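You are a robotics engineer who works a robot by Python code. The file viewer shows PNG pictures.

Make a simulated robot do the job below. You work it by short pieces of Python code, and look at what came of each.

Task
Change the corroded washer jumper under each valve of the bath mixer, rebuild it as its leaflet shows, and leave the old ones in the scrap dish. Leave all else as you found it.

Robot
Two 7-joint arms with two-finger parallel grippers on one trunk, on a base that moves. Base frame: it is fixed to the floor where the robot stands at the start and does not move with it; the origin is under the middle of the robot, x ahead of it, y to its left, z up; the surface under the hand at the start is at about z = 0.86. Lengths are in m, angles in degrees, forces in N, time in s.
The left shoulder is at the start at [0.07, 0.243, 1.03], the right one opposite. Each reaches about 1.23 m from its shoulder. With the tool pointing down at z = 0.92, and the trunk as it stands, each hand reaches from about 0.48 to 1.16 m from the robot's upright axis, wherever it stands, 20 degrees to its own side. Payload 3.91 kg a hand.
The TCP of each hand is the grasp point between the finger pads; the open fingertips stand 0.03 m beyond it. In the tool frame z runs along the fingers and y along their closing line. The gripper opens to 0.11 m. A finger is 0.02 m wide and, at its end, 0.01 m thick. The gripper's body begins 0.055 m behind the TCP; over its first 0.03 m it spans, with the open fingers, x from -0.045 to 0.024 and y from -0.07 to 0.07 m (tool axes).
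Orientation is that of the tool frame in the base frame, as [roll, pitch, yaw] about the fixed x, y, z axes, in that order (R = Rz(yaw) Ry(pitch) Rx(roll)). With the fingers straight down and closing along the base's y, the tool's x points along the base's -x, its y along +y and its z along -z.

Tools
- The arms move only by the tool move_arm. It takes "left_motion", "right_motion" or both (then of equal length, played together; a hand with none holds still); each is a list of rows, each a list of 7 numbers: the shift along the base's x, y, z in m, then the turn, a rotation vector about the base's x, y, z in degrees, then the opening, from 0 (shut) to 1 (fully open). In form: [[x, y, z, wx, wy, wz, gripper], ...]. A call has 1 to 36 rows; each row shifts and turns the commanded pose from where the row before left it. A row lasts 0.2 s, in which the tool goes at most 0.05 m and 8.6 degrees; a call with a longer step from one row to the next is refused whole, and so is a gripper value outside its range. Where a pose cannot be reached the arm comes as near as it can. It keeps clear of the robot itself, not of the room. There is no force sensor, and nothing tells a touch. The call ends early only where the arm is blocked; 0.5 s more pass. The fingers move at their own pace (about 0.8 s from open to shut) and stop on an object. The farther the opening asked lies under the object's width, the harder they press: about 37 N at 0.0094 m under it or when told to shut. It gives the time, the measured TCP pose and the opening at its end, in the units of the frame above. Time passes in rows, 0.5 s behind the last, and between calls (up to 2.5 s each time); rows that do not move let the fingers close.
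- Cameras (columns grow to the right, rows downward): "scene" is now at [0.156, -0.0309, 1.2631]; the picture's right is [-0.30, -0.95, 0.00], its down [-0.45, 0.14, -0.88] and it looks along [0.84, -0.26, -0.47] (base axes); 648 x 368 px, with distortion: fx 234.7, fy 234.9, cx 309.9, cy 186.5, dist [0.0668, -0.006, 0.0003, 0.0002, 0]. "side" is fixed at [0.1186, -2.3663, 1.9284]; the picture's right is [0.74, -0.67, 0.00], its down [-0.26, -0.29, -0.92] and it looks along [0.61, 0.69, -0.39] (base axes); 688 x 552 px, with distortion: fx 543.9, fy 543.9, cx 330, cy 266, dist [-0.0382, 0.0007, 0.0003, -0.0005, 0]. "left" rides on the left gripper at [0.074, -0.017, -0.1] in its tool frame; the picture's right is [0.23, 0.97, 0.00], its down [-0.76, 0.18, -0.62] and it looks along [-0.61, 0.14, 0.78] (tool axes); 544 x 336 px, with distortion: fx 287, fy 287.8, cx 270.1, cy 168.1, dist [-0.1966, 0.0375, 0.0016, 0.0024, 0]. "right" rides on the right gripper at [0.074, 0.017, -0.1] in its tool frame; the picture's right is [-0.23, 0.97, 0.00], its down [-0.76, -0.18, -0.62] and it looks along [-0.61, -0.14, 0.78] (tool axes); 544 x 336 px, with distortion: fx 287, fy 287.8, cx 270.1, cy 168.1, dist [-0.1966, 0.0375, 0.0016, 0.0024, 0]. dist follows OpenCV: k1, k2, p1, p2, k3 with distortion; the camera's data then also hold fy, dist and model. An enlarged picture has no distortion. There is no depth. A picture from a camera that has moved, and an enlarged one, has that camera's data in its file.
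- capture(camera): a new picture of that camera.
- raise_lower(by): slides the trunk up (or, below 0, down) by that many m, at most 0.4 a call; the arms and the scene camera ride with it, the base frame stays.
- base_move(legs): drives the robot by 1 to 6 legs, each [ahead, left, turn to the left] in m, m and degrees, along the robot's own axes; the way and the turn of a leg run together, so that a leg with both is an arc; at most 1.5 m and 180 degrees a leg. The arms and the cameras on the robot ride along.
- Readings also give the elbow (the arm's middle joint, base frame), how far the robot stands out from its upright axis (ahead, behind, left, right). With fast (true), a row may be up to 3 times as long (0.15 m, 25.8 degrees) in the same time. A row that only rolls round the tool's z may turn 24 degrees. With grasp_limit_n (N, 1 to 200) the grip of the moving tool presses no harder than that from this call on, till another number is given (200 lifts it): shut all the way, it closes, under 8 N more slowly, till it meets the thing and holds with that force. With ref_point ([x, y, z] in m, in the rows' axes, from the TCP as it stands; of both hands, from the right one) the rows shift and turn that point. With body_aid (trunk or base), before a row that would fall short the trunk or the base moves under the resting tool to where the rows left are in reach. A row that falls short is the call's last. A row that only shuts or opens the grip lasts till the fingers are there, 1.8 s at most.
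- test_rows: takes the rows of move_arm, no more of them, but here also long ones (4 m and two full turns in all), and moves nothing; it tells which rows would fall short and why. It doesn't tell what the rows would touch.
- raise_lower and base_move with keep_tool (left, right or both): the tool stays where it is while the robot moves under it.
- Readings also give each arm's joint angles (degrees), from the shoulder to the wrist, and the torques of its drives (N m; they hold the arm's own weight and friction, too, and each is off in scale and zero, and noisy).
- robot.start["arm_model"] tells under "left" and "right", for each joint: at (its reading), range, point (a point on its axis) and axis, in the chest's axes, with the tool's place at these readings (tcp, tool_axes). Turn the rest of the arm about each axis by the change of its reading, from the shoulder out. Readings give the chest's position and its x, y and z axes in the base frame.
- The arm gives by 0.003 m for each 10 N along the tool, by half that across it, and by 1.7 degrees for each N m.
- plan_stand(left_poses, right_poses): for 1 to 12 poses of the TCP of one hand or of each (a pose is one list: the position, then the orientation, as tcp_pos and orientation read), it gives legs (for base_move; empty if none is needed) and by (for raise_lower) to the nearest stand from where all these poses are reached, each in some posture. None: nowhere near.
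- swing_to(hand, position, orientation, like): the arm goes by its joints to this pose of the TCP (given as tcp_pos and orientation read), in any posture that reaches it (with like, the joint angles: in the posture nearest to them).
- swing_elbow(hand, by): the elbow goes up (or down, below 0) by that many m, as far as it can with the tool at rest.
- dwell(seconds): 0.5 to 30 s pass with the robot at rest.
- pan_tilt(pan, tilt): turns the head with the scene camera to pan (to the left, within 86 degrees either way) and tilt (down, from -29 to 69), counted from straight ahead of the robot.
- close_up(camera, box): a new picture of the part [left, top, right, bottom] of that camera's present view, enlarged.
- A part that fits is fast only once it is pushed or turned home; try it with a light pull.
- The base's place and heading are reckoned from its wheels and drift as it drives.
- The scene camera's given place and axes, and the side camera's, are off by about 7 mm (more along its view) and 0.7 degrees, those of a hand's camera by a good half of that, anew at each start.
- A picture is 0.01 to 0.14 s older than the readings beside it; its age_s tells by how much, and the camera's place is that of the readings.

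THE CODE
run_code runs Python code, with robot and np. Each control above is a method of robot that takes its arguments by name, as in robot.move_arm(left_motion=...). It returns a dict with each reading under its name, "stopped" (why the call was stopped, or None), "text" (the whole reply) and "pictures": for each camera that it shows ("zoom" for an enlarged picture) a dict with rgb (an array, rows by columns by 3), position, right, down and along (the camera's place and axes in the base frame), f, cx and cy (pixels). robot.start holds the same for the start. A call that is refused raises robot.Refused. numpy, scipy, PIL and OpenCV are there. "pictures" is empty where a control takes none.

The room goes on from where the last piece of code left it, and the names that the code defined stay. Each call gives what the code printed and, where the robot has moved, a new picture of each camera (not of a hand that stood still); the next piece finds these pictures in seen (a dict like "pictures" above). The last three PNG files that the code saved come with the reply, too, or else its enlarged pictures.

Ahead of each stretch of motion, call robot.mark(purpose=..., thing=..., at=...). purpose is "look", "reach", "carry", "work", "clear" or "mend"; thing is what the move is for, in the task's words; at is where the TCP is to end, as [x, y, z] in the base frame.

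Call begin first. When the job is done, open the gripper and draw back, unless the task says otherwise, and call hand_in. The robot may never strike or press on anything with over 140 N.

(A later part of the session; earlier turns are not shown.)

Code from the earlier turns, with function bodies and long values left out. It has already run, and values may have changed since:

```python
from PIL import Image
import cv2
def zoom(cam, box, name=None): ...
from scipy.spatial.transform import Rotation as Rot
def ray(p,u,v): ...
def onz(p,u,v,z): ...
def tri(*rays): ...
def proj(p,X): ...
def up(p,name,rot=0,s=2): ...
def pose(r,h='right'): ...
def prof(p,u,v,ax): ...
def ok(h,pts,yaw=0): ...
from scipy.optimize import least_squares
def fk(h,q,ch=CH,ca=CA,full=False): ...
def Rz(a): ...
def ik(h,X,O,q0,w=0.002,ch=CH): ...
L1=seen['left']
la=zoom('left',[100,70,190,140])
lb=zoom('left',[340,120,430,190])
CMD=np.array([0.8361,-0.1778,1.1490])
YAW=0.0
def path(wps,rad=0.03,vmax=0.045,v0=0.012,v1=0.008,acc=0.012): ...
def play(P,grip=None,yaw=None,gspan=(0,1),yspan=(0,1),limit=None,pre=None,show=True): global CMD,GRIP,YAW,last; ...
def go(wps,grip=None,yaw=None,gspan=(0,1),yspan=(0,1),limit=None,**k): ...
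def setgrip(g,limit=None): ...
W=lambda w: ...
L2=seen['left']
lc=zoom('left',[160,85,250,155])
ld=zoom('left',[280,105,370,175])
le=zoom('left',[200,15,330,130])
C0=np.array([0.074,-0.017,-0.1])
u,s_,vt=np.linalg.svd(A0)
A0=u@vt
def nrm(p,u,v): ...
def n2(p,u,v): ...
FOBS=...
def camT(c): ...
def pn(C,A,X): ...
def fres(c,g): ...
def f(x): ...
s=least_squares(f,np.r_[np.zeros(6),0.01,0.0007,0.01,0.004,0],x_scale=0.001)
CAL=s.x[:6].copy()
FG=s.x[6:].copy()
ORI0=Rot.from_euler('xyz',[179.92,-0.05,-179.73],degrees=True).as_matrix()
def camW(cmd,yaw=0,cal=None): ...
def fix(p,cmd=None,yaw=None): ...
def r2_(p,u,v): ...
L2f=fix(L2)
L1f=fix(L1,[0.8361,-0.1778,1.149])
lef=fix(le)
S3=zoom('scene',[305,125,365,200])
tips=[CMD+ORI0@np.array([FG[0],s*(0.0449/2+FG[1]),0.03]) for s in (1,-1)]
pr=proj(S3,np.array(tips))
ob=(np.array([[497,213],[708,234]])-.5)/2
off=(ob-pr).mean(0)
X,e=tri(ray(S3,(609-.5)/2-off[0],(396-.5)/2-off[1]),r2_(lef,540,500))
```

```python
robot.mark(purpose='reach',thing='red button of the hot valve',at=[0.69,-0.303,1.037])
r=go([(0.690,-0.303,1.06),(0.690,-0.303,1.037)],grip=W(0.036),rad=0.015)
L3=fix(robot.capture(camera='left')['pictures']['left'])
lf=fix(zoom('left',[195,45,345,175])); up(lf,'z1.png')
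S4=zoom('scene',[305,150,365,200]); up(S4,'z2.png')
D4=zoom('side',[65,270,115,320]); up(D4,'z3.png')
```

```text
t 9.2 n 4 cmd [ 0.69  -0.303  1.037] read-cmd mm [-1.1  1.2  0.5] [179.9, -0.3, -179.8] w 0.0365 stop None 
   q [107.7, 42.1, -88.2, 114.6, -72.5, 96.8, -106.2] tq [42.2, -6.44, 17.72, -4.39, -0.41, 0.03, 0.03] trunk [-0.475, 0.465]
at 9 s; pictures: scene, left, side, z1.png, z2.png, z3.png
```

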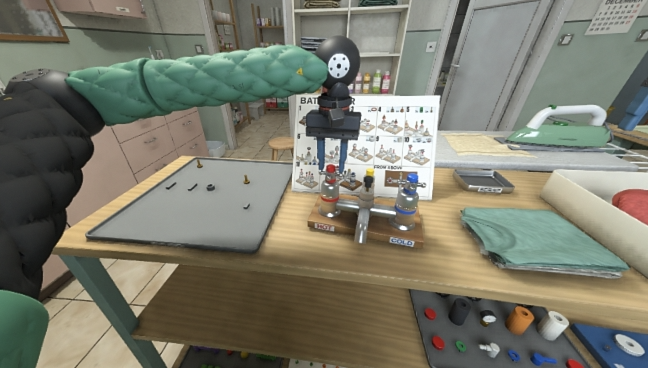

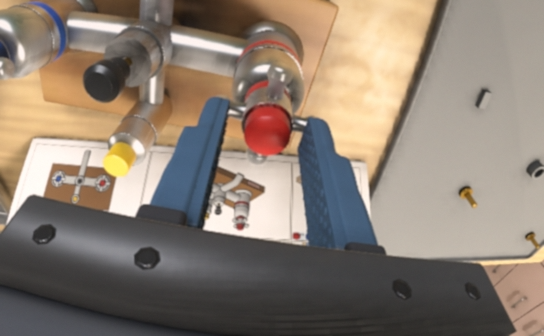

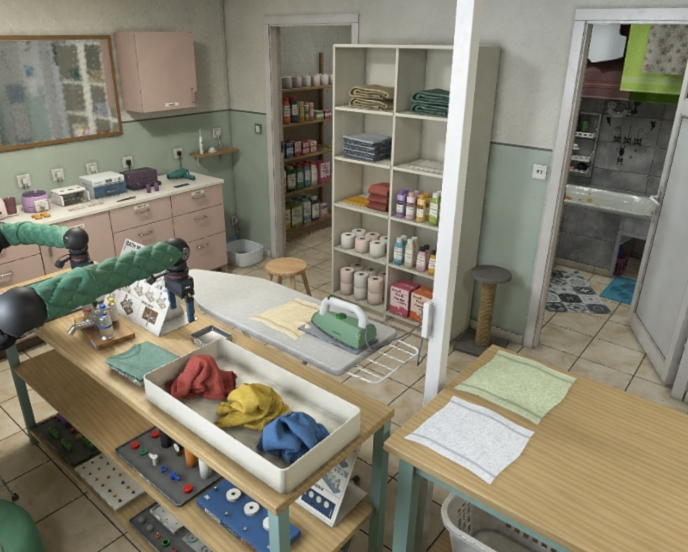

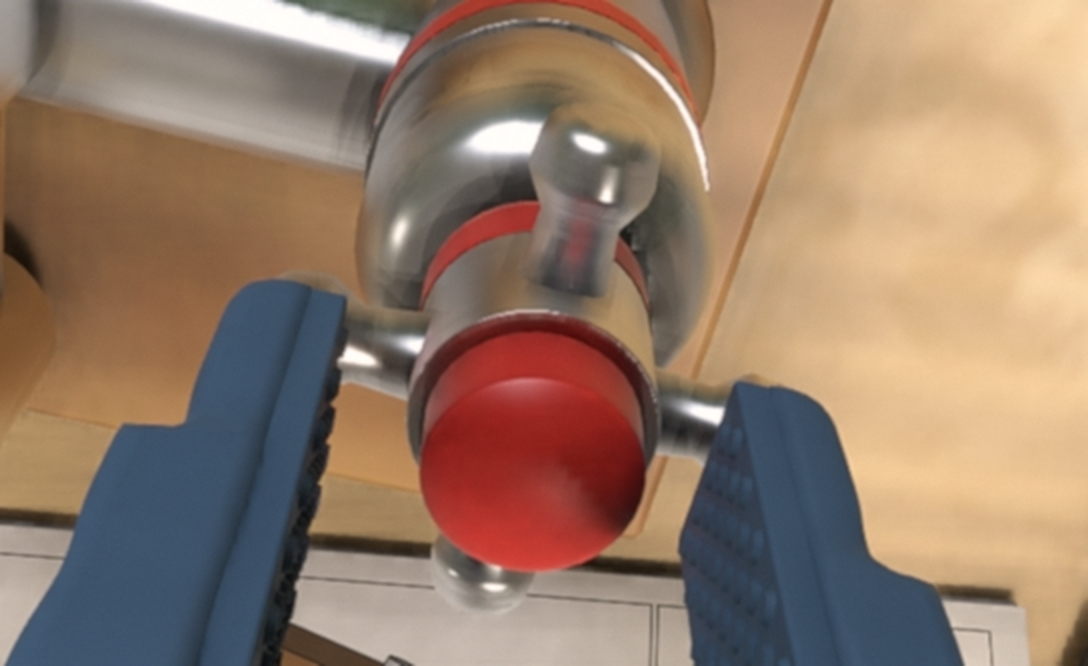

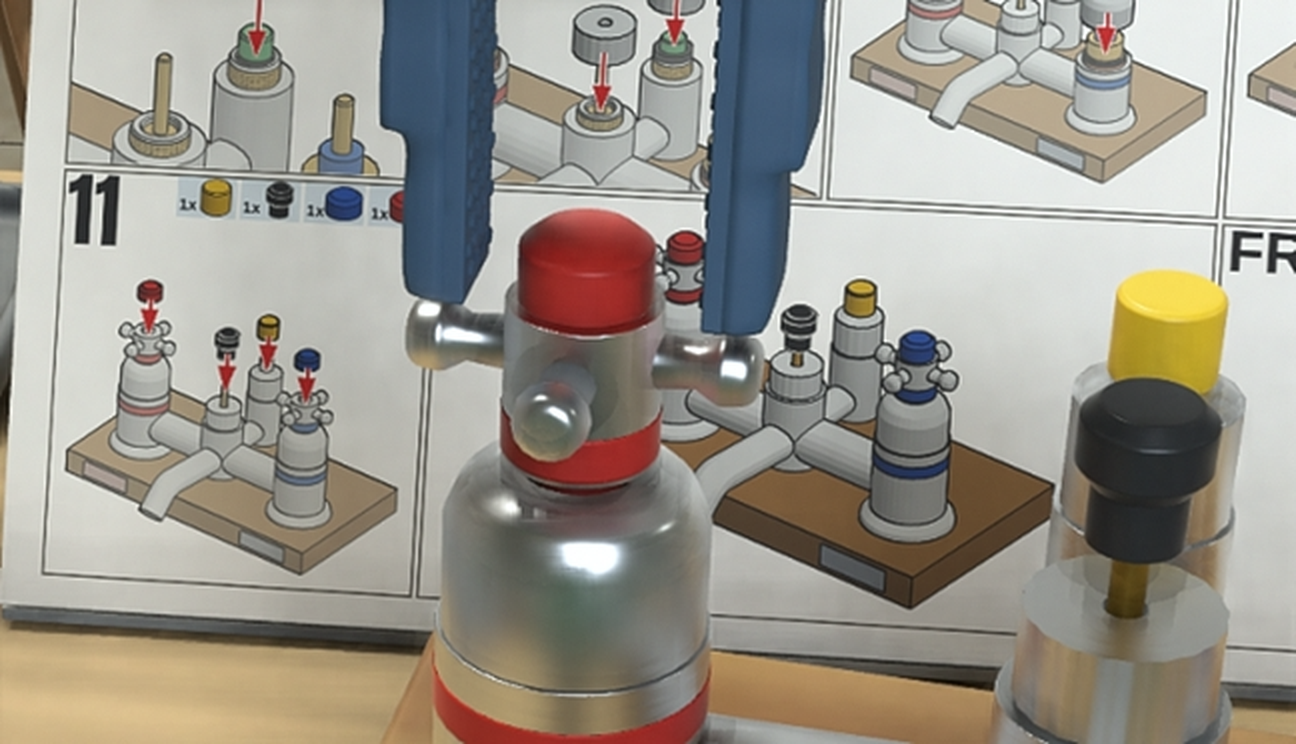

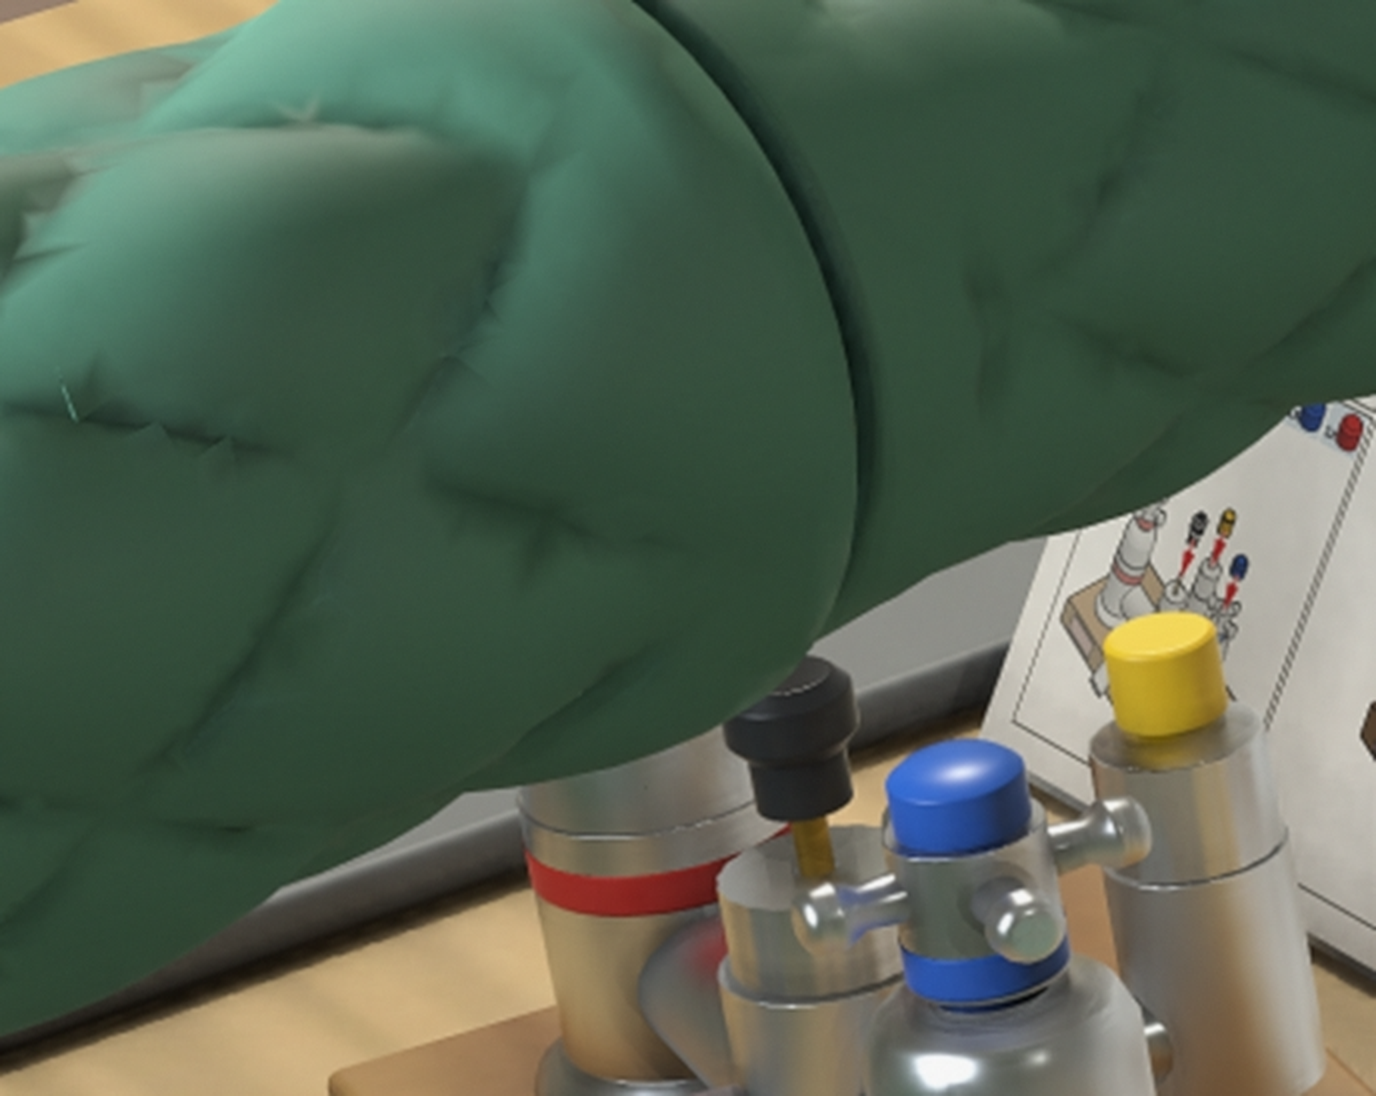

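```python
from scipy.ndimage import map_coordinates, gaussian_filter
from PIL import ImageDraw
def circ(c,r,a):
    a=np.radians(np.asarray(a,float)); return np.array(c)+r*np.stack([np.cos(a),np.sin(a),0*a],-1)
def edges(p,c,r,a0,a1,n=25,sr=4,chan=None,sign=0):
    im=p['rgb'].astype(float)
    if chan is not None: im=(im@np.array(chan,float))[...,None]
    im=gaussian_filter(im,(0.8,0.8,0)); out=[]
    for a in np.linspace(a0,a1,n):
        u=proj(p,circ(c,r,a)); t=proj(p,circ(c,r,a+1))-u; t/=np.linalg.norm(t); nn=np.array([t[1],-t[0]])
        if nn@(proj(p,circ(c,r*1.02,a))-u)<0: nn=-nn
        s=np.arange(-sr,sr+.01,.25); pts=u+s[:,None]*nn
        if pts.min()<1 or pts[:,0].max()>im.shape[1]-2 or pts[:,1].max()>im.shape[0]-2: continue
        v=np.mean([np.stack([map_coordinates(im[...,k],[(pts+j*t)[:,1],(pts+j*t)[:,0]],order=1) for k in range(im.shape[2])],1) for j in(-1,0,1)],0)
        d=np.gradient(v,axis=0); g=np.linalg.norm(d,axis=1) if sign==0 else sign*d[:,0]
        g=gaussian_filter(g,1.5); i=int(np.argmax(g))
        if 0<i<len(s)-1 and g[i]>0.4:
            den=g[i-1]-2*g[i]+g[i+1]; o=0.5*(g[i-1]-g[i+1])/den if den<0 else 0
            out.append(u+(s[i]+.25*o)*nn)
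    return np.array(out)
def rays(p,pts):
    pts=np.atleast_2d(pts); xy=np.array([nrm(p,*q) for q in pts]) if 'dist' in p else (pts-[p['cx'],p['cy']])/p['f']
    return np.c_[xy,np.ones(len(xy))]
def axes(p): return np.array([p['right'],p['down'],p['along']]).T
def cres(C,A,rr,c,r):
    d=rr@A.T; X=C+d*((c[2]-C[2])/d[:,2])[:,None]; v=X[:,:2]-np.array(c[:2]); a=np.degrees(np.arctan2(v[:,1],v[:,0]))
    u=pn(C,A,circ(c,r,a)); t=pn(C,A,circ(c,r,a+.5))-u; t/=np.linalg.norm(t,axis=1)[:,None]
    e=rr[:,:2]-u; return e[:,0]*t[:,1]-e[:,1]*t[:,0]
def draw(p,name,circles=(),pts=(),s=2,segs=()):
    im=Image.fromarray(p['rgb']); im=im.resize((im.width*s,im.height*s),Image.LANCZOS); d=ImageDraw.Draw(im)
    for c,r in circles:
        for q in proj(p,circ(c,r,np.arange(0,360,4))): 
            x,y=(q+.5)*s-.5; d.ellipse([x-1,y-1,x+1,y+1],fill=(0,255,0))
    for P_ in pts:
        for q in np.atleast_2d(P_):
            if len(q)<2: continue
            x,y=(q+.5)*s-.5; d.ellipse([x-1.5,y-1.5,x+1.5,y+1.5],fill=(0,255,255))
    im.save(name)
lg=fix(zoom('left',[205,15,335,165]))
HX=np.array([0.6903,-0.3029])
FE={'btop':(0.0105,1.013),'bbot':(0.0105,1.003),'hband':(0.0125,0.984),'hbot':(0.0125,0.977),'band1':(0.0233,0.933),'band0':(0.0233,0.926),'flange':(0.029,0.885)}
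for p,n in((lef,'z1.png'),(lg,'z2.png')): draw(p,n,[((*HX,z),r) for r,z in FE.values()])
```

```text
at 9 s; pictures: z1.png, z2.png
```

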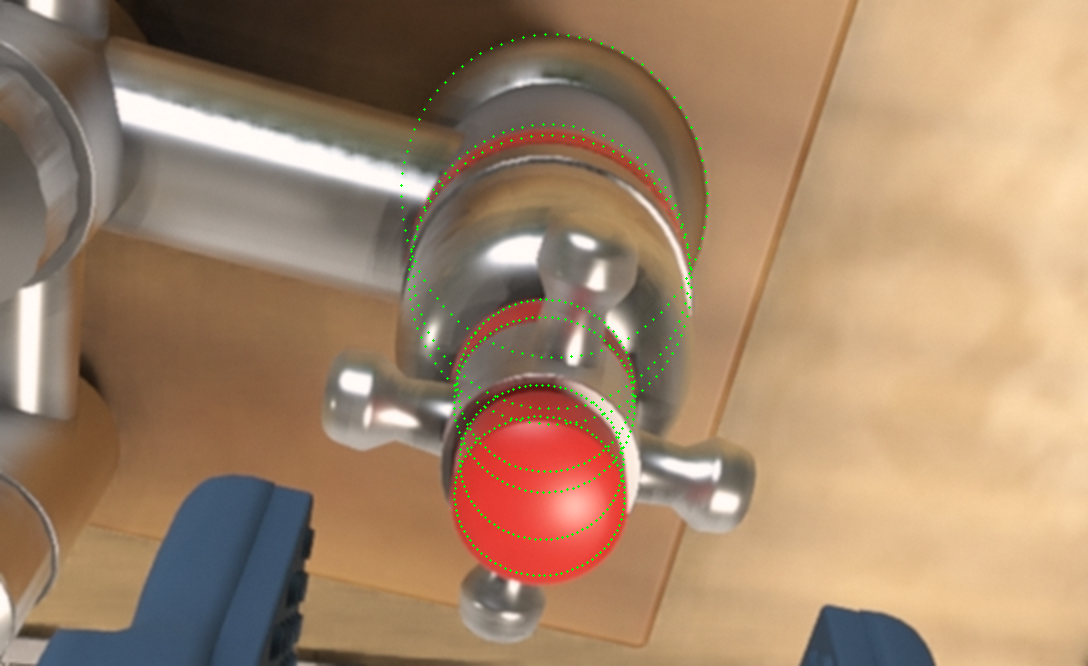

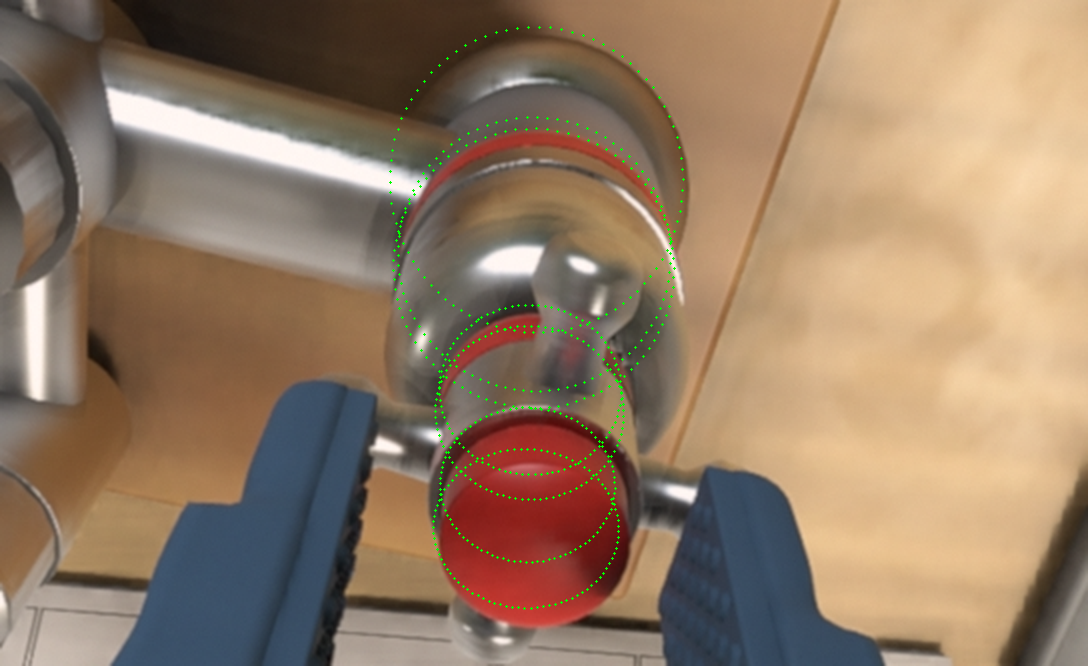

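```python
sift=cv2.SIFT_create(contrastThreshold=0.015)
def gmask(p):
    m=np.full(p['rgb'].shape[:2],255,np.uint8)
    cv2.fillPoly(m,[np.array([[0,170],[30,188],[250,228],[480,252],[544,300],[544,336],[0,336]])],0)
    im=p['rgb'].astype(int); blue=((im[...,2]-im[...,0])>15)&(im.sum(2)<420)
    m[cv2.dilate(blue.astype(np.uint8),np.ones((11,11),np.uint8))>0]=0
    return m
def feats(p):
    g=cv2.cvtColor(p['rgb'],cv2.COLOR_RGB2GRAY); g=cv2.resize(g,None,fx=2,fy=2,interpolation=cv2.INTER_CUBIC)
    k,d=sift.detectAndCompute(g,cv2.resize(gmask(p),None,fx=2,fy=2,interpolation=cv2.INTER_NEAREST))
    return np.array([((q.pt[0]-.25-.5)/2,(q.pt[1]-.25-.5)/2) for q in k]),d
def match(p,q,tol=0.003):
    a,da=feats(p); b,db=feats(q); out=[]
    for m,n in cv2.BFMatcher().knnMatch(da,db,k=2):
        if m.distance<0.8*n.distance:
            X,e=tri(ray(p,*a[m.queryIdx]),ray(q,*b[m.trainIdx]))
            if e[0]<tol and 0.8<X[2]<1.2: out.append((*a[m.queryIdx],*b[m.trainIdx],*X,e[0]))
    return np.array(out)
m23=match(L2f,L3); m12=match(L1f,L2f); m13=match(L1f,L3)
print(len(m23),len(m12),len(m13)); print(m23[::4].round(4)); print(m12.round(4))
```

```text
138 55 18
[[ 44.3215 121.9759  18.3457 139.5629   0.8481  -0.5935   0.8737   0.0005]
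 [ 78.607  144.7018  55.4896 167.1158   0.8585  -0.5232   0.8964   0.0011]
 [ 91.9593 154.6967  69.3576 179.3831   0.8578  -0.4949   0.9114   0.0009]
 [102.5781 148.0085  81.3468 171.5153   0.8529  -0.4843   0.9001   0.001 ]
 [109.3294 156.1697  88.9149 181.3577   0.8566  -0.4708   0.9091   0.0011]
 [116.3587  42.5475  85.384   52.1382   0.7051  -0.4494   0.9158   0.0006]
 [123.3123 160.1571 104.2238 186.3049   0.8545  -0.4493   0.9137   0.001 ]
 [139.166  112.7171 112.3814 139.5932   0.7525  -0.407    0.9599   0.0007]
 [143.9996  22.9414 116.1856  27.4574   0.6816  -0.4206   0.9173   0.0005]
 [151.6718 103.7555 126.7157 131.0256   0.7375  -0.3923   0.9662   0.0012]
 [169.971   81.2162 151.9253  99.3333   0.7336  -0.3889   0.9228   0.0012]
 [183.519   39.6083 166.4136  53.115    0.6837  -0.3724   0.9472   0.0025]
 [222.4418 179.5435 217.9141 210.7526   0.8364  -0.3199   0.9345   0.0008]
 [227.3723  46.2964 221.6971  57.5443   0.6794  -0.3354   0.9524   0.0014]
 [233.6478 150.4284 231.3518 175.577    0.814   -0.3131   0.9044   0.001 ]
 [237.7424  49.1214 233.2665  60.1424   0.6789  -0.3272   0.9552   0.0007]
 [239.9549 166.1136 238.3827 194.3443   0.8238  -0.3025   0.9195   0.0008]
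 [242.6953 184.5915 241.2148 216.7238   0.8347  -0.296    0.9387   0.0006]
 [245.309   44.2987 243.7023  51.5613   0.6863  -0.3233   0.9086   0.0007]
 [247.7766 150.7504 247.017  176.4848   0.8063  -0.2973   0.9103   0.0005]
 [252.9473 173.4229 252.8285 203.0074   0.826   -0.2865   0.9258   0.0004]
 [259.8007  60.1854 262.5059  77.3256   0.6705  -0.3097   0.9969   0.0006]
 [271.2002  52.2725 278.5058  69.1783   0.6573  -0.3054   1.0191   0.0003]
 [284.5695  51.4434 294.5595  63.7488   0.6651  -0.2938   0.9811   0.0002]
 [290.5585  45.3206 299.3758  53.7186   0.6709  -0.2854   0.9358   0.0001]
 [300.6842  69.9676 310.6747  84.2628   0.6935  -0.2688   0.9257   0.0003]
 [307.9705   5.8028 324.2852   6.6055   0.6346  -0.2829   0.9548   0.0012]
 [320.5638   7.48   334.67     5.5213   0.6395  -0.2587   0.8745   0.0001]
 [347.3434  73.9564 365.2521  86.9455   0.6967  -0.2112   0.8877   0.0002]
 [375.0418  15.2929 400.107   17.3251   0.6307  -0.2024   0.8777   0.0004]
 [439.5751 170.2328 462.3279 193.1539   0.7901  -0.0243   0.8868   0.0002]
 [444.2244 172.1653 467.4894 195.3255   0.7891  -0.0183   0.8907   0.0001]
 [451.2107  76.7042 482.7981  91.3014   0.6641  -0.0863   0.8821   0.0007]
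 [499.0856 153.8198 526.8746 174.6945   0.7375   0.0556   0.8889   0.0004]
 [511.6486 226.4619 531.9035 246.604    0.8743   0.2322   0.8857   0.0003]]
[[ 14.1911  38.5053  94.8787 184.5227   0.8802  -0.4809   0.9396   0.0003]
 [ 17.1719  34.0482  98.4775 179.7256   0.8752  -0.4777   0.9357   0.0005]
 [ 18.3916  15.6204  91.9593 154.6967   0.862   -0.499    0.9058   0.0002]
 [ 18.3916  15.6204  91.9593 154.6967   0.862   -0.499    0.9058   0.0002]
 [ 24.3969  37.4125 105.9644 185.1671   0.8773  -0.4651   0.9395   0.0002]
 [ 28.7247  33.3982 110.1887 180.6725   0.8733  -0.4613   0.9348   0.0002]
 [ 35.7795  14.8568 109.3294 156.1697   0.8589  -0.4732   0.905    0.0007]
 [ 45.1831  14.6483 121.3263 157.0173   0.8568  -0.4568   0.9057   0.0004]
 [ 50.749   13.5195 126.0891 157.1166   0.8554  -0.4496   0.905    0.0004]
 [121.7506  53.9147 215.1716 217.2495   0.8745  -0.322    0.9608   0.0008]
 [132.988   43.4401 222.4265 207.9658   0.8655  -0.3146   0.9515   0.0003]
 [134.8354   8.4061 214.893  163.6603   0.8393  -0.3338   0.9044   0.0002]
 [136.1627  17.657  218.6902 176.8686   0.8464  -0.3257   0.9193   0.0005]
 [136.6541  49.0648 227.5372 215.9157   0.868   -0.307    0.9601   0.0004]
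 [148.3999   8.4254 228.0372 164.4667   0.8375  -0.3175   0.9036   0.0001]
 [149.0643  49.0876 238.7742 217.161    0.8659  -0.2936   0.9608   0.0006]
 [151.43    25.2181 235.1346 186.921    0.85    -0.3038   0.9281   0.0003]
 [153.0244  43.5582 241.4973 209.7379   0.862   -0.2921   0.9525   0.0001]
 [153.1251  50.2907 242.9877 218.7253   0.8659  -0.2886   0.9622   0.0005]
 [154.3894  15.2626 235.3777 174.4433   0.842   -0.3061   0.9144   0.0004]
 [154.959   23.7099 238.464  185.5449   0.848   -0.3003   0.9269   0.0002]
 [154.959   23.7099 238.464  185.5449   0.848   -0.3003   0.9269   0.0002]
 [155.3627  45.9981 243.6687 211.6868   0.8639  -0.2892   0.9533   0.0001]
 [158.0471  53.0217 247.8069 221.3182   0.8671  -0.2827   0.964    0.0004]
 [161.4873   8.7311 239.9549 166.1136   0.8359  -0.3021   0.904    0.0006]
 [161.4873   8.7311 239.9549 166.1136   0.8359  -0.3021   0.904    0.0006]
 [163.8831  46.4506 251.2992 214.0033   0.8622  -0.2797   0.956    0.0005]
 [164.1216  27.9914 247.7035 191.1376   0.8499  -0.2881   0.9318   0.0002]
 [164.2072  10.8117 244.1242 169.1434   0.8366  -0.2969   0.9081   0.    ]
 [166.4979  14.7843 246.629  174.4044   0.8397  -0.2925   0.9132   0.0003]
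 [166.8648  50.7751 255.3149 218.8352   0.8643  -0.2745   0.9609   0.0002]
 [170.0802  42.7362 255.2338 210.0349   0.8592  -0.2753   0.9512   0.001 ]
 [170.7352  53.7438 259.2571 222.2497   0.8655  -0.2694   0.9641   0.0002]
 [170.7352  53.7438 259.2571 222.2497   0.8655  -0.2694   0.9641   0.0002]
 [172.9544  14.3506 252.9473 173.4229   0.8382  -0.2853   0.9113   0.0002]
 [176.9034  47.2172 262.8356 214.4021   0.8609  -0.2662   0.955    0.0003]
 [180.0464  51.3691 267.1217 219.6906   0.8624  -0.2608   0.9611   0.    ]
 [181.7438  44.9838 267.8312 212.5901   0.8577  -0.2613   0.9542   0.0002]
 [186.941   46.5568 271.6329 214.2586   0.8585  -0.2561   0.9548   0.0003]
 [193.0587  58.9341 278.4405 227.2727   0.8658  -0.2461   0.9669   0.0002]
 [193.9055  42.8984 276.0614 210.0028   0.8554  -0.251    0.9493   0.0007]
 [196.752   31.1497 277.2402 197.5203   0.846   -0.2518   0.9376   0.0006]
 [197.1458  46.9889 280.343  215.0812   0.8569  -0.2457   0.9552   0.0003]
 [197.1796  55.6588 281.3069 224.3064   0.8628  -0.2431   0.964    0.0004]
 [199.1978  50.1608 282.5922 218.1391   0.8588  -0.2427   0.9579   0.0002]
 [199.8495  39.4597 280.834  205.9339   0.8519  -0.246    0.9448   0.0005]
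 [210.545   35.0259 289.3247 200.3161   0.847   -0.2366   0.938    0.0003]
 [489.4656   4.0943 512.2741 141.5312   0.7197   0.0921   0.8669   0.0006]
 [503.0599 119.7526 508.4898 214.4102   0.8664   0.238    0.8599   0.0016]
 [504.8264 136.3309 507.9736 225.1907   0.8927   0.2629   0.8625   0.0022]
 [505.0563 149.4957 508.0348 232.0564   0.9186   0.2953   0.8556   0.0013]
 [510.8115  35.6637 524.8605 158.8213   0.7428   0.157    0.8599   0.0009]
 [510.8115  35.6637 524.8605 158.8213   0.7428   0.157    0.8599   0.0009]
 [520.7638  14.5991 534.6618 144.3472   0.7122   0.1518   0.8613   0.0012]
 [520.7638  14.5991 534.6618 144.3472   0.7122   0.1518   0.8613   0.0012]]
at 9 s; pictures: none, as the robot has not moved
```

```python
def viewpose(cmd,yaw,d,cal):
    C,A=camT(cal); Rm=Rot.from_rotvec(d[3:6]).as_matrix()@Rz(yaw)@ORI0
    return np.array(cmd)+d[:3]+Rm@C, Rm@A
RED=(1,-1,0)
def valve_edges(p,ax,FE,sr=6):
    E={}
    for k,spec in {'btop':[(-80,80,RED,-1)],'bbot':[(125,235,RED,-1)],'hband':[(200,250,RED,1),(125,140,RED,1)],'hbot':[(200,250,RED,-1),(120,135,RED,-1)],'band1':[(125,235,RED,1)],'band0':[(130,230,RED,-1)],'flange':[(80,150,None,0)]}.items():
        r,z=FE[k]; E[k]=np.vstack([np.reshape(edges(p,(*ax,z),r,a0,a1,12,sr,ch,sg),(-1,2)) for a0,a1,ch,sg in spec])
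    return E
E2=valve_edges(lef,HX+[0.0012,0.0003],FE,4); E3=valve_edges(lg,HX+[0.002,0.001],FE,5)
draw(lef,'z1.png',pts=E2.values()); draw(lg,'z2.png',pts=E3.values())
```

```text
at 9 s; pictures: z1.png, z2.png
```

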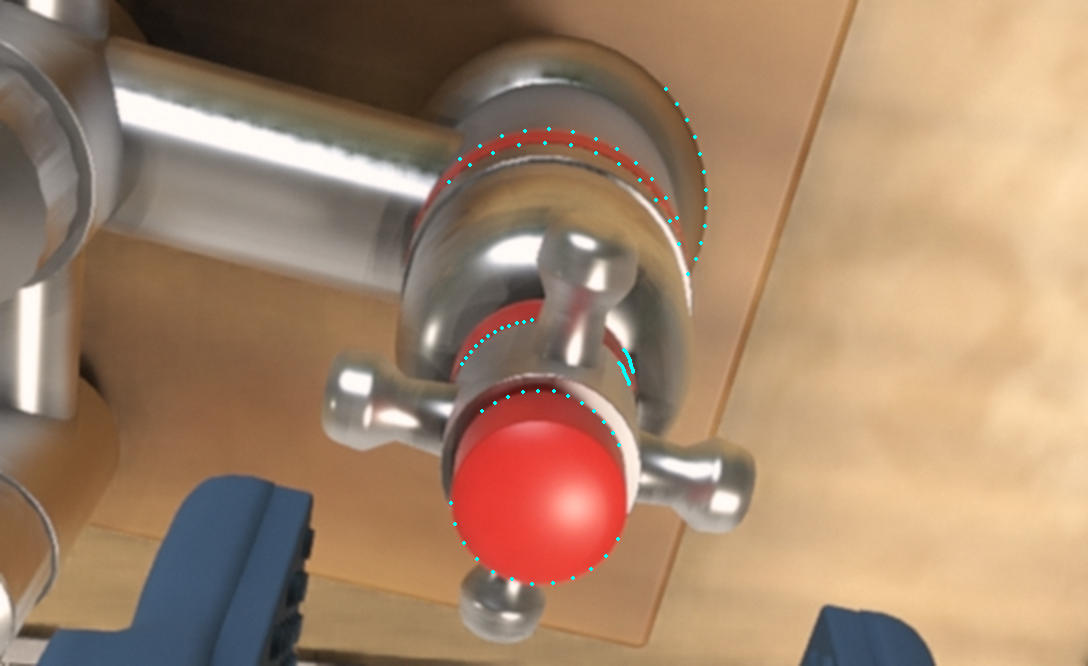

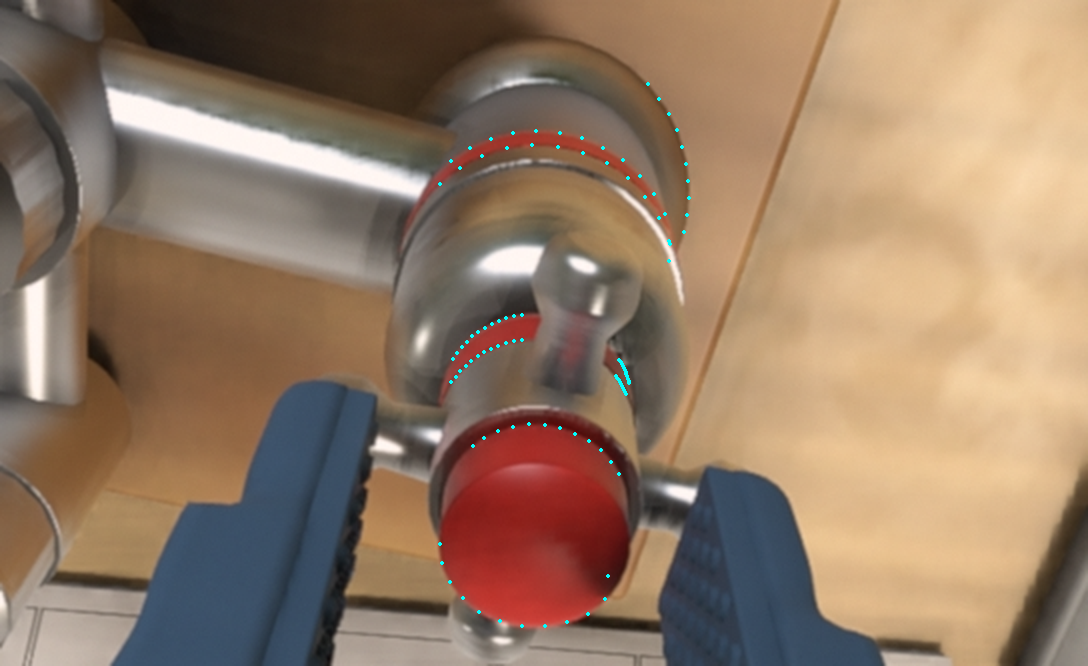

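```python
S5=zoom('scene',[305,155,360,222])
S5c=dict(S5)
tips=[CMD+ORI0@np.array([FG[0],s*(0.036/2+FG[1]),0.03]) for s in (1,-1)]
ob4=(np.array([[462,303],[702,331]])-.5)/2
o4=(ob4-proj(S4,np.array(tips))).mean(0)/S4['f']; S5c['cx']+=o4[0]*S5['f']; S5c['cy']+=o4[1]*S5['f']
FE2={k:(r,z+0.002) for k,(r,z) in FE.items()}
def valve_edges_s(p,ax,FE,sr=4):
    E={}
    for k,spec in {'bbot':[(130,240,RED,-1)],'hband':[(215,255,RED,1)],'hbot':[(205,250,RED,-1)],'band1':[(125,245,RED,1)],'band0':[(125,245,RED,-1)],'flange':[(100,240,None,0)]}.items():
        r,z=FE[k]; E[k]=np.vstack([np.reshape(edges(p,(*ax,z),r,a0,a1,12,sr,ch,sg),(-1,2)) for a0,a1,ch,sg in spec])
    return E
ES=valve_edges_s(S5c,HX+[0,0.001],FE,6)
draw(S5c,'z1.png',[((*(HX+[0,0.001]),z),r) for r,z in FE.values()],pts=ES.values(),s=3)
```

```text
at 9 s; pictures: z1.png
```

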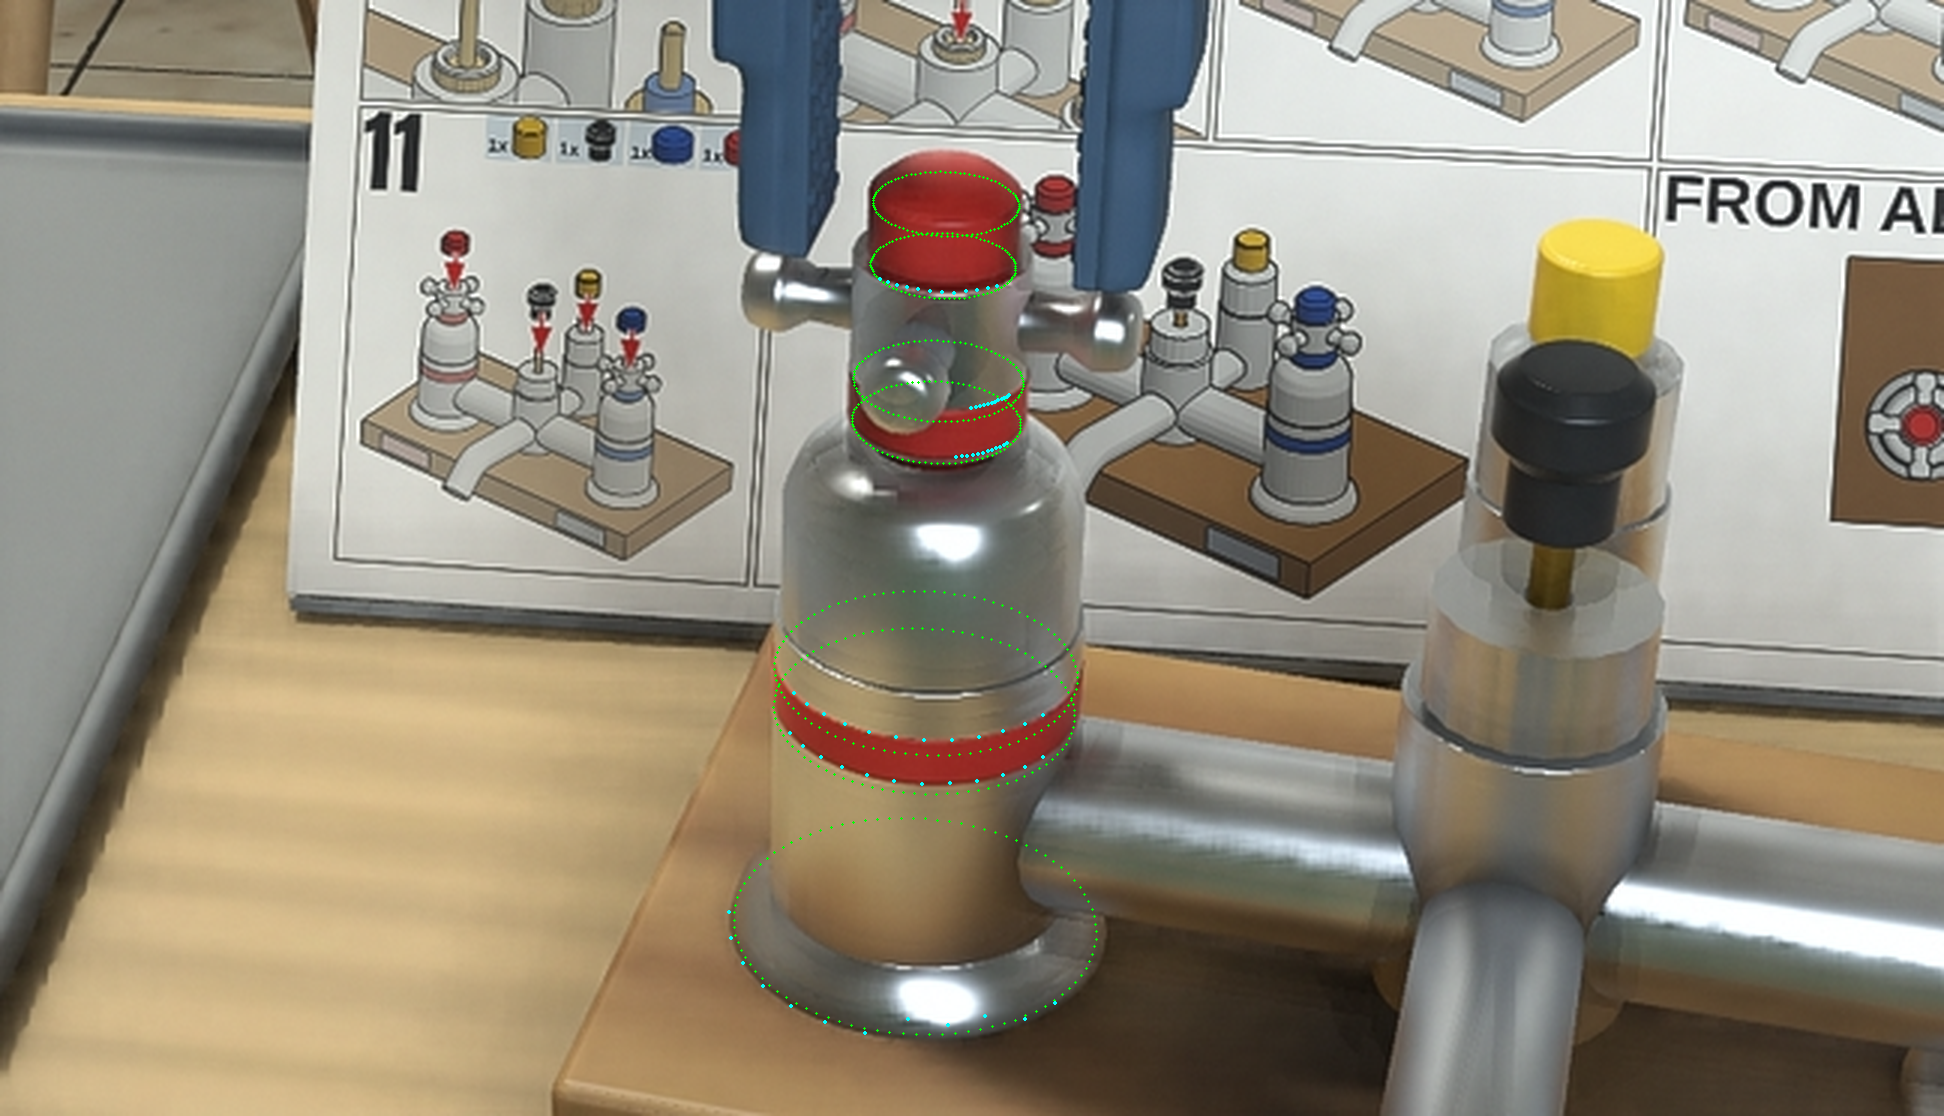

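```python
keys=list(FE)
cm=[np.array([0.8361,-0.1778,1.149]),np.array([0.68,-0.303,1.095]),np.array([0.69,-0.303,1.037])]
def offmix(m): return m[~((m[:,4]<0.78)&(m[:,5]<-0.25)&(m[:,5]>-0.53))]
MM=[(0,1,rays(L1f,m12[:,:2]),rays(L2f,m12[:,2:4])),(1,2,rays(L2f,offmix(m23)[:,:2]),rays(L3,offmix(m23)[:,2:4])),(0,2,rays(L1f,m13[:,:2]),rays(L3,m13[:,2:4]))]
# three-view tracks
TR=[]
for a in m12:
    j=np.where(np.abs(m23[:,:2]-a[2:4]).sum(1)<1e-6)[0]
    if len(j): TR.append([rays(L1f,a[:2])[0],rays(L2f,a[2:4])[0],rays(L3,m23[j[0],2:4])[0]])
TR=np.array(TR); print(len(TR))
def multi(cams,rr):
    n=len(rr); Am=np.zeros((n,3,3)); b=np.zeros((n,3))
    for k,(C,A) in enumerate(cams):
        d=rr[:,k]@A.T; d/=np.linalg.norm(d,axis=1)[:,None]; M=np.eye(3)-d[:,:,None]*d[:,None,:]; Am+=M; b+=M@C
    X=np.linalg.solve(Am,b[...,None])[...,0]
    return X,np.concatenate([(pn(C,A,X)-rr[:,k,:2]).ravel() for k,(C,A) in enumerate(cams)])
RE2={k:rays(lef,v) for k,v in E2.items()}; RE3={k:rays(lg,v) for k,v in E3.items()}; RES={k:rays(S5,v) for k,v in ES.items()}
tipS=[(1,0.0449,rays(S3,(np.array([[497,213],[708,234]])-.5)/2)),(2,0.036,rays(S4,ob4))]
def ba(x):
    cal=x[:6]; g=x[6:11]; D=x[11:29].reshape(3,6); sc=x[29:35]; ax=x[35:37]; rz=x[37:].reshape(-1,2)
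    cams=[viewpose(cm[i],0,D[i],cal) for i in range(3)]
    SC=S5['position']+sc[:3]; SA=Rot.from_rotvec(sc[3:]).as_matrix()@axes(S5)
    pri=[cal[:3]/0.006,cal[3:]/np.radians(0.4),(D[:,:3]/0.0007).ravel(),(D[:,3:]/np.radians(0.2)).ravel(),sc[:3]/0.012,sc[3:]/np.radians(0.7),fres(cal,g)]
    ob=[]
    for i,j,a,b in MM: ob.append(multi([cams[i],cams[j]],np.stack([a,b],1))[1]/0.0008)
    ob.append(multi(cams,TR)[1]/0.0008)
    for k,(r,z) in zip(keys,rz):
        ob+= [cres(*cams[1],RE2[k],(*ax,z),r)/0.0006,cres(*cams[2],RE3[k],(*ax,z),r)/0.0006]
        if k in RES: ob.append(cres(SC,SA,RES[k],(*ax,z),r)/0.0004)
    for i,w,o in tipS:
        Rm=Rot.from_rotvec(D[i,3:]).as_matrix()@ORI0
        T=np.array([cm[i]+D[i,:3]+Rm@np.array([g[0],s*(w/2+g[1]),0.03]) for s in(1,-1)]); pri.append(((pn(SC,SA,T)-o[:,:2])/0.0005).ravel())
    pri.append([(rz[0,0]-rz[1,0])/0.0002,(rz[4,0]-rz[5,0])/0.0001,(rz[2,0]-rz[3,0])/0.0003])
    ob=np.concatenate(ob); ob=np.sign(ob)*np.sqrt(2*np.log1p(ob**2/2))
    return np.r_[np.concatenate(pri),ob]
x0=np.r_[CAL,FG,np.zeros(24),HX,np.array([FE[k] for k in keys]).ravel()]
s=least_squares(ba,x0,x_scale=0.001); x=s.x; sd=np.sqrt(np.diag(np.linalg.inv(s.jac.T@s.jac)))
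print('cal',x[:3]*1e3,np.degrees(x[3:6]),sd[:3]*1e3,np.degrees(sd[3:6])); print('g',x[6:11]*1e3)
for d in x[11:35].reshape(4,6): print(d[:3]*1e3,np.degrees(d[3:]))
print('ax',x[35:37],sd[35:37]*1e3); print(dict(zip(keys,x[37:].reshape(-1,2).round(5).tolist()))); print(np.sqrt(np.mean(s.fun**2)))
print('axis rel to tips now',(x[35:37]-(cm[2]+x[23:26]+Rot.from_rotvec(x[26:29]).as_matrix()@ORI0@[0,0,.03])[:2])*1e3)
```

```text
16
cal [-4.3712  3.1435 10.036 ] [ 0.0353 -0.5728 -0.1143] [0.3462 0.2914 0.3442] [0.0973 0.1399 0.0697]
g [9.5527 0.6467 9.6578 4.078  0.2076]
[0.4248 0.1559 0.9114] [-0.0108  0.0864 -0.0163]
[-0.4686  0.2709 -0.0033] [ 0.2298 -0.2512  0.0517]
[ 0.0027 -0.4319 -0.8187] [ 0.0837  0.0717 -0.0217]
[ 13.2173   0.5533 -26.3142] [ 0.4542 -1.4797  0.3566]
ax [ 0.6911 -0.3022] [0.4956 0.4554]
{'btop': [0.01051, 1.0145], 'bbot': [0.00956, 0.99476], 'hband': [0.01272, 0.98557], 'hbot': [0.01296, 0.9782], 'band1': [0.02293, 0.93794], 'band0': [0.02315, 0.93065], 'flange': [0.02904, 0.89023]}
0.9612937359200022
axis rel to tips now [1.1319 1.1123]
at 9 s; pictures: none, as the robot has not moved
```

```python
x0=x.copy(); x0[37:]=np.array([FE[k] for k in keys]).ravel()+np.tile([0,0.0015],7)
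def f0(sc):
    SC=S5['position']+sc[:3]; SA=Rot.from_rotvec(sc[3:]).as_matrix()@axes(S5); out=[sc[:3]/0.012,sc[3:]/np.radians(0.7)]
    for i,w,o in tipS:
        T=np.array([cm[i]+ORI0@np.array([FG[0],s*(w/2+FG[1]),0.03]) for s in(1,-1)]); out.append(((pn(SC,SA,T)-o[:,:2])/0.001).ravel())
    return np.concatenate(out)
x0[29:35]=least_squares(f0,np.zeros(6),x_scale=.001).x; print(x0[29:35])
s=least_squares(ba,x0,x_scale=0.001); x=s.x; sd=np.sqrt(np.diag(np.linalg.inv(s.jac.T@s.jac)))
print('cal',x[:3]*1e3,np.degrees(x[3:6]),sd[:3]*1e3,np.degrees(sd[3:6])); print('g',x[6:11]*1e3)
for d in x[11:35].reshape(4,6): print(d[:3]*1e3,np.degrees(d[3:]))
print('ax',x[35:37],sd[35:37]*1e3); print(dict(zip(keys,x[37:].reshape(-1,2).round(5).tolist()))); print(np.sqrt(np.mean(s.fun**2)))
print('axis rel to tips now',(x[35:37]-(cm[2]+x[23:26]+Rot.from_rotvec(x[26:29]).as_matrix()@ORI0@[0,0,.03])[:2])*1e3)
print(s.fun[:75].round(1))
```

```text
[ 0.0213  0.0001 -0.0241  0.0098 -0.0165  0.0086]
cal [-4.4235  3.0601 10.0636] [ 0.0046 -0.559  -0.1286] [0.3446 0.2901 0.3428] [0.0969 0.1388 0.0696]
g [9.5481 0.6371 9.65   4.0711 0.2179]
[0.5167 0.2258 1.0028] [ 0.0074  0.0879 -0.0069]
[-0.4882  0.2191  0.0457] [ 0.2436 -0.2324  0.0536]
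[-0.0779 -0.4545 -0.9726] [ 0.1037  0.0574 -0.0168]
[ 14.4589   1.8659 -22.1516] [ 0.4079 -0.9921  0.2052]
ax [ 0.6912 -0.3022] [0.4943 0.4547]
{'btop': [0.01066, 1.01382], 'bbot': [0.01048, 1.00351], 'hband': [0.01277, 0.98509], 'hbot': [0.01301, 0.97769], 'band1': [0.02299, 0.93727], 'band0': [0.02321, 0.92994], 'flange': [0.02918, 0.88935]}
0.8442760251591725
axis rel to tips now [1.3449 1.184 ]
[-0.7  0.5  1.7  0.  -1.4 -0.3  0.7  0.3  1.4 -0.7  0.3  0.1 -0.1 -0.6 -1.4  0.   0.4 -0.   1.2 -1.2  0.3  0.5  0.3 -0.1  1.2  0.2 -1.8  0.6 -1.4
  0.3 -0.2 -0.3 -0.4 -0.3 -1.   0.1 -0.5 -0.  -0.1 -0.1  0.6 -1.6  1.4 -0.   0.3  0.5 -0.5  0.1  0.1  0.  -0.2  1.8 -0.2  0.2  0.4 -1.3  2.9  0.5
  1.9  0.1 -2.2 -0.1 -2.6  0.9 -2.2 -0.8 -0.9  0.2  2.1 -0.7  0.  -0.   0.  -0.  -0.4]
at 9 s; pictures: none, as the robot has not moved
```

```python
CAL=x[:6].copy(); FG=x[6:11].copy(); SCAL=x[29:35].copy()
AXH=x[35:37].copy(); PROF=dict(zip(keys,x[37:].reshape(-1,2).tolist()))
SC=S5['position']+SCAL[:3]; SA=Rot.from_rotvec(SCAL[3:]).as_matrix()@axes(S5)
def fixs(p):
    q=dict(p); q['position']=SC.copy(); q['right'],q['down'],q['along']=SA.T.copy(); return q
REF={}
def snap(tag,hbox=(205,15,335,165),sbox=(305,155,360,222)):
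    d={'full':fix(robot.capture(camera='left')['pictures']['left']),'h':fix(zoom('left',list(hbox))),'s':fixs(zoom('scene',list(sbox))),'cmd':CMD.copy(),'w':last['left_grip_width']}
    REF[tag]=d; return d
play([CMD+[0.0013,0.0012,-0.0013]],W(0.028))
setgrip(0,limit=35)
d=snap('hot_button_seated'); up(d['h'],'z1.png'); up(d['s'],'z2.png')
```

```text
t 9.8 n 1 cmd [ 0.6913 -0.3018  1.0357] read-cmd mm [-2.4  1.9  1.3] [179.8, -0.3, -179.8] w 0.0286 stop None 
   q [107.7, 42.1, -88.2, 114.6, -72.6, 96.8, -106.4] tq [41.61, -6.92, 18.72, -3.41, -0.33, -0.05, 0.21] trunk [-0.475, 0.465]
t 10.6 n 1 cmd [ 0.6913 -0.3018  1.0357] read-cmd mm [-2.7  1.6  1.1] [179.8, -0.4, -179.8] w 0.021 stop None 
   q [107.6, 42.1, -88.2, 114.5, -72.5, 96.9, -106.4] tq [39.65, -5.67, 19.14, -3.11, -0.33, -0.04, 0.15] trunk [-0.475, 0.465]
at 11 s; pictures: scene, left, side, z1.png, z2.png
```

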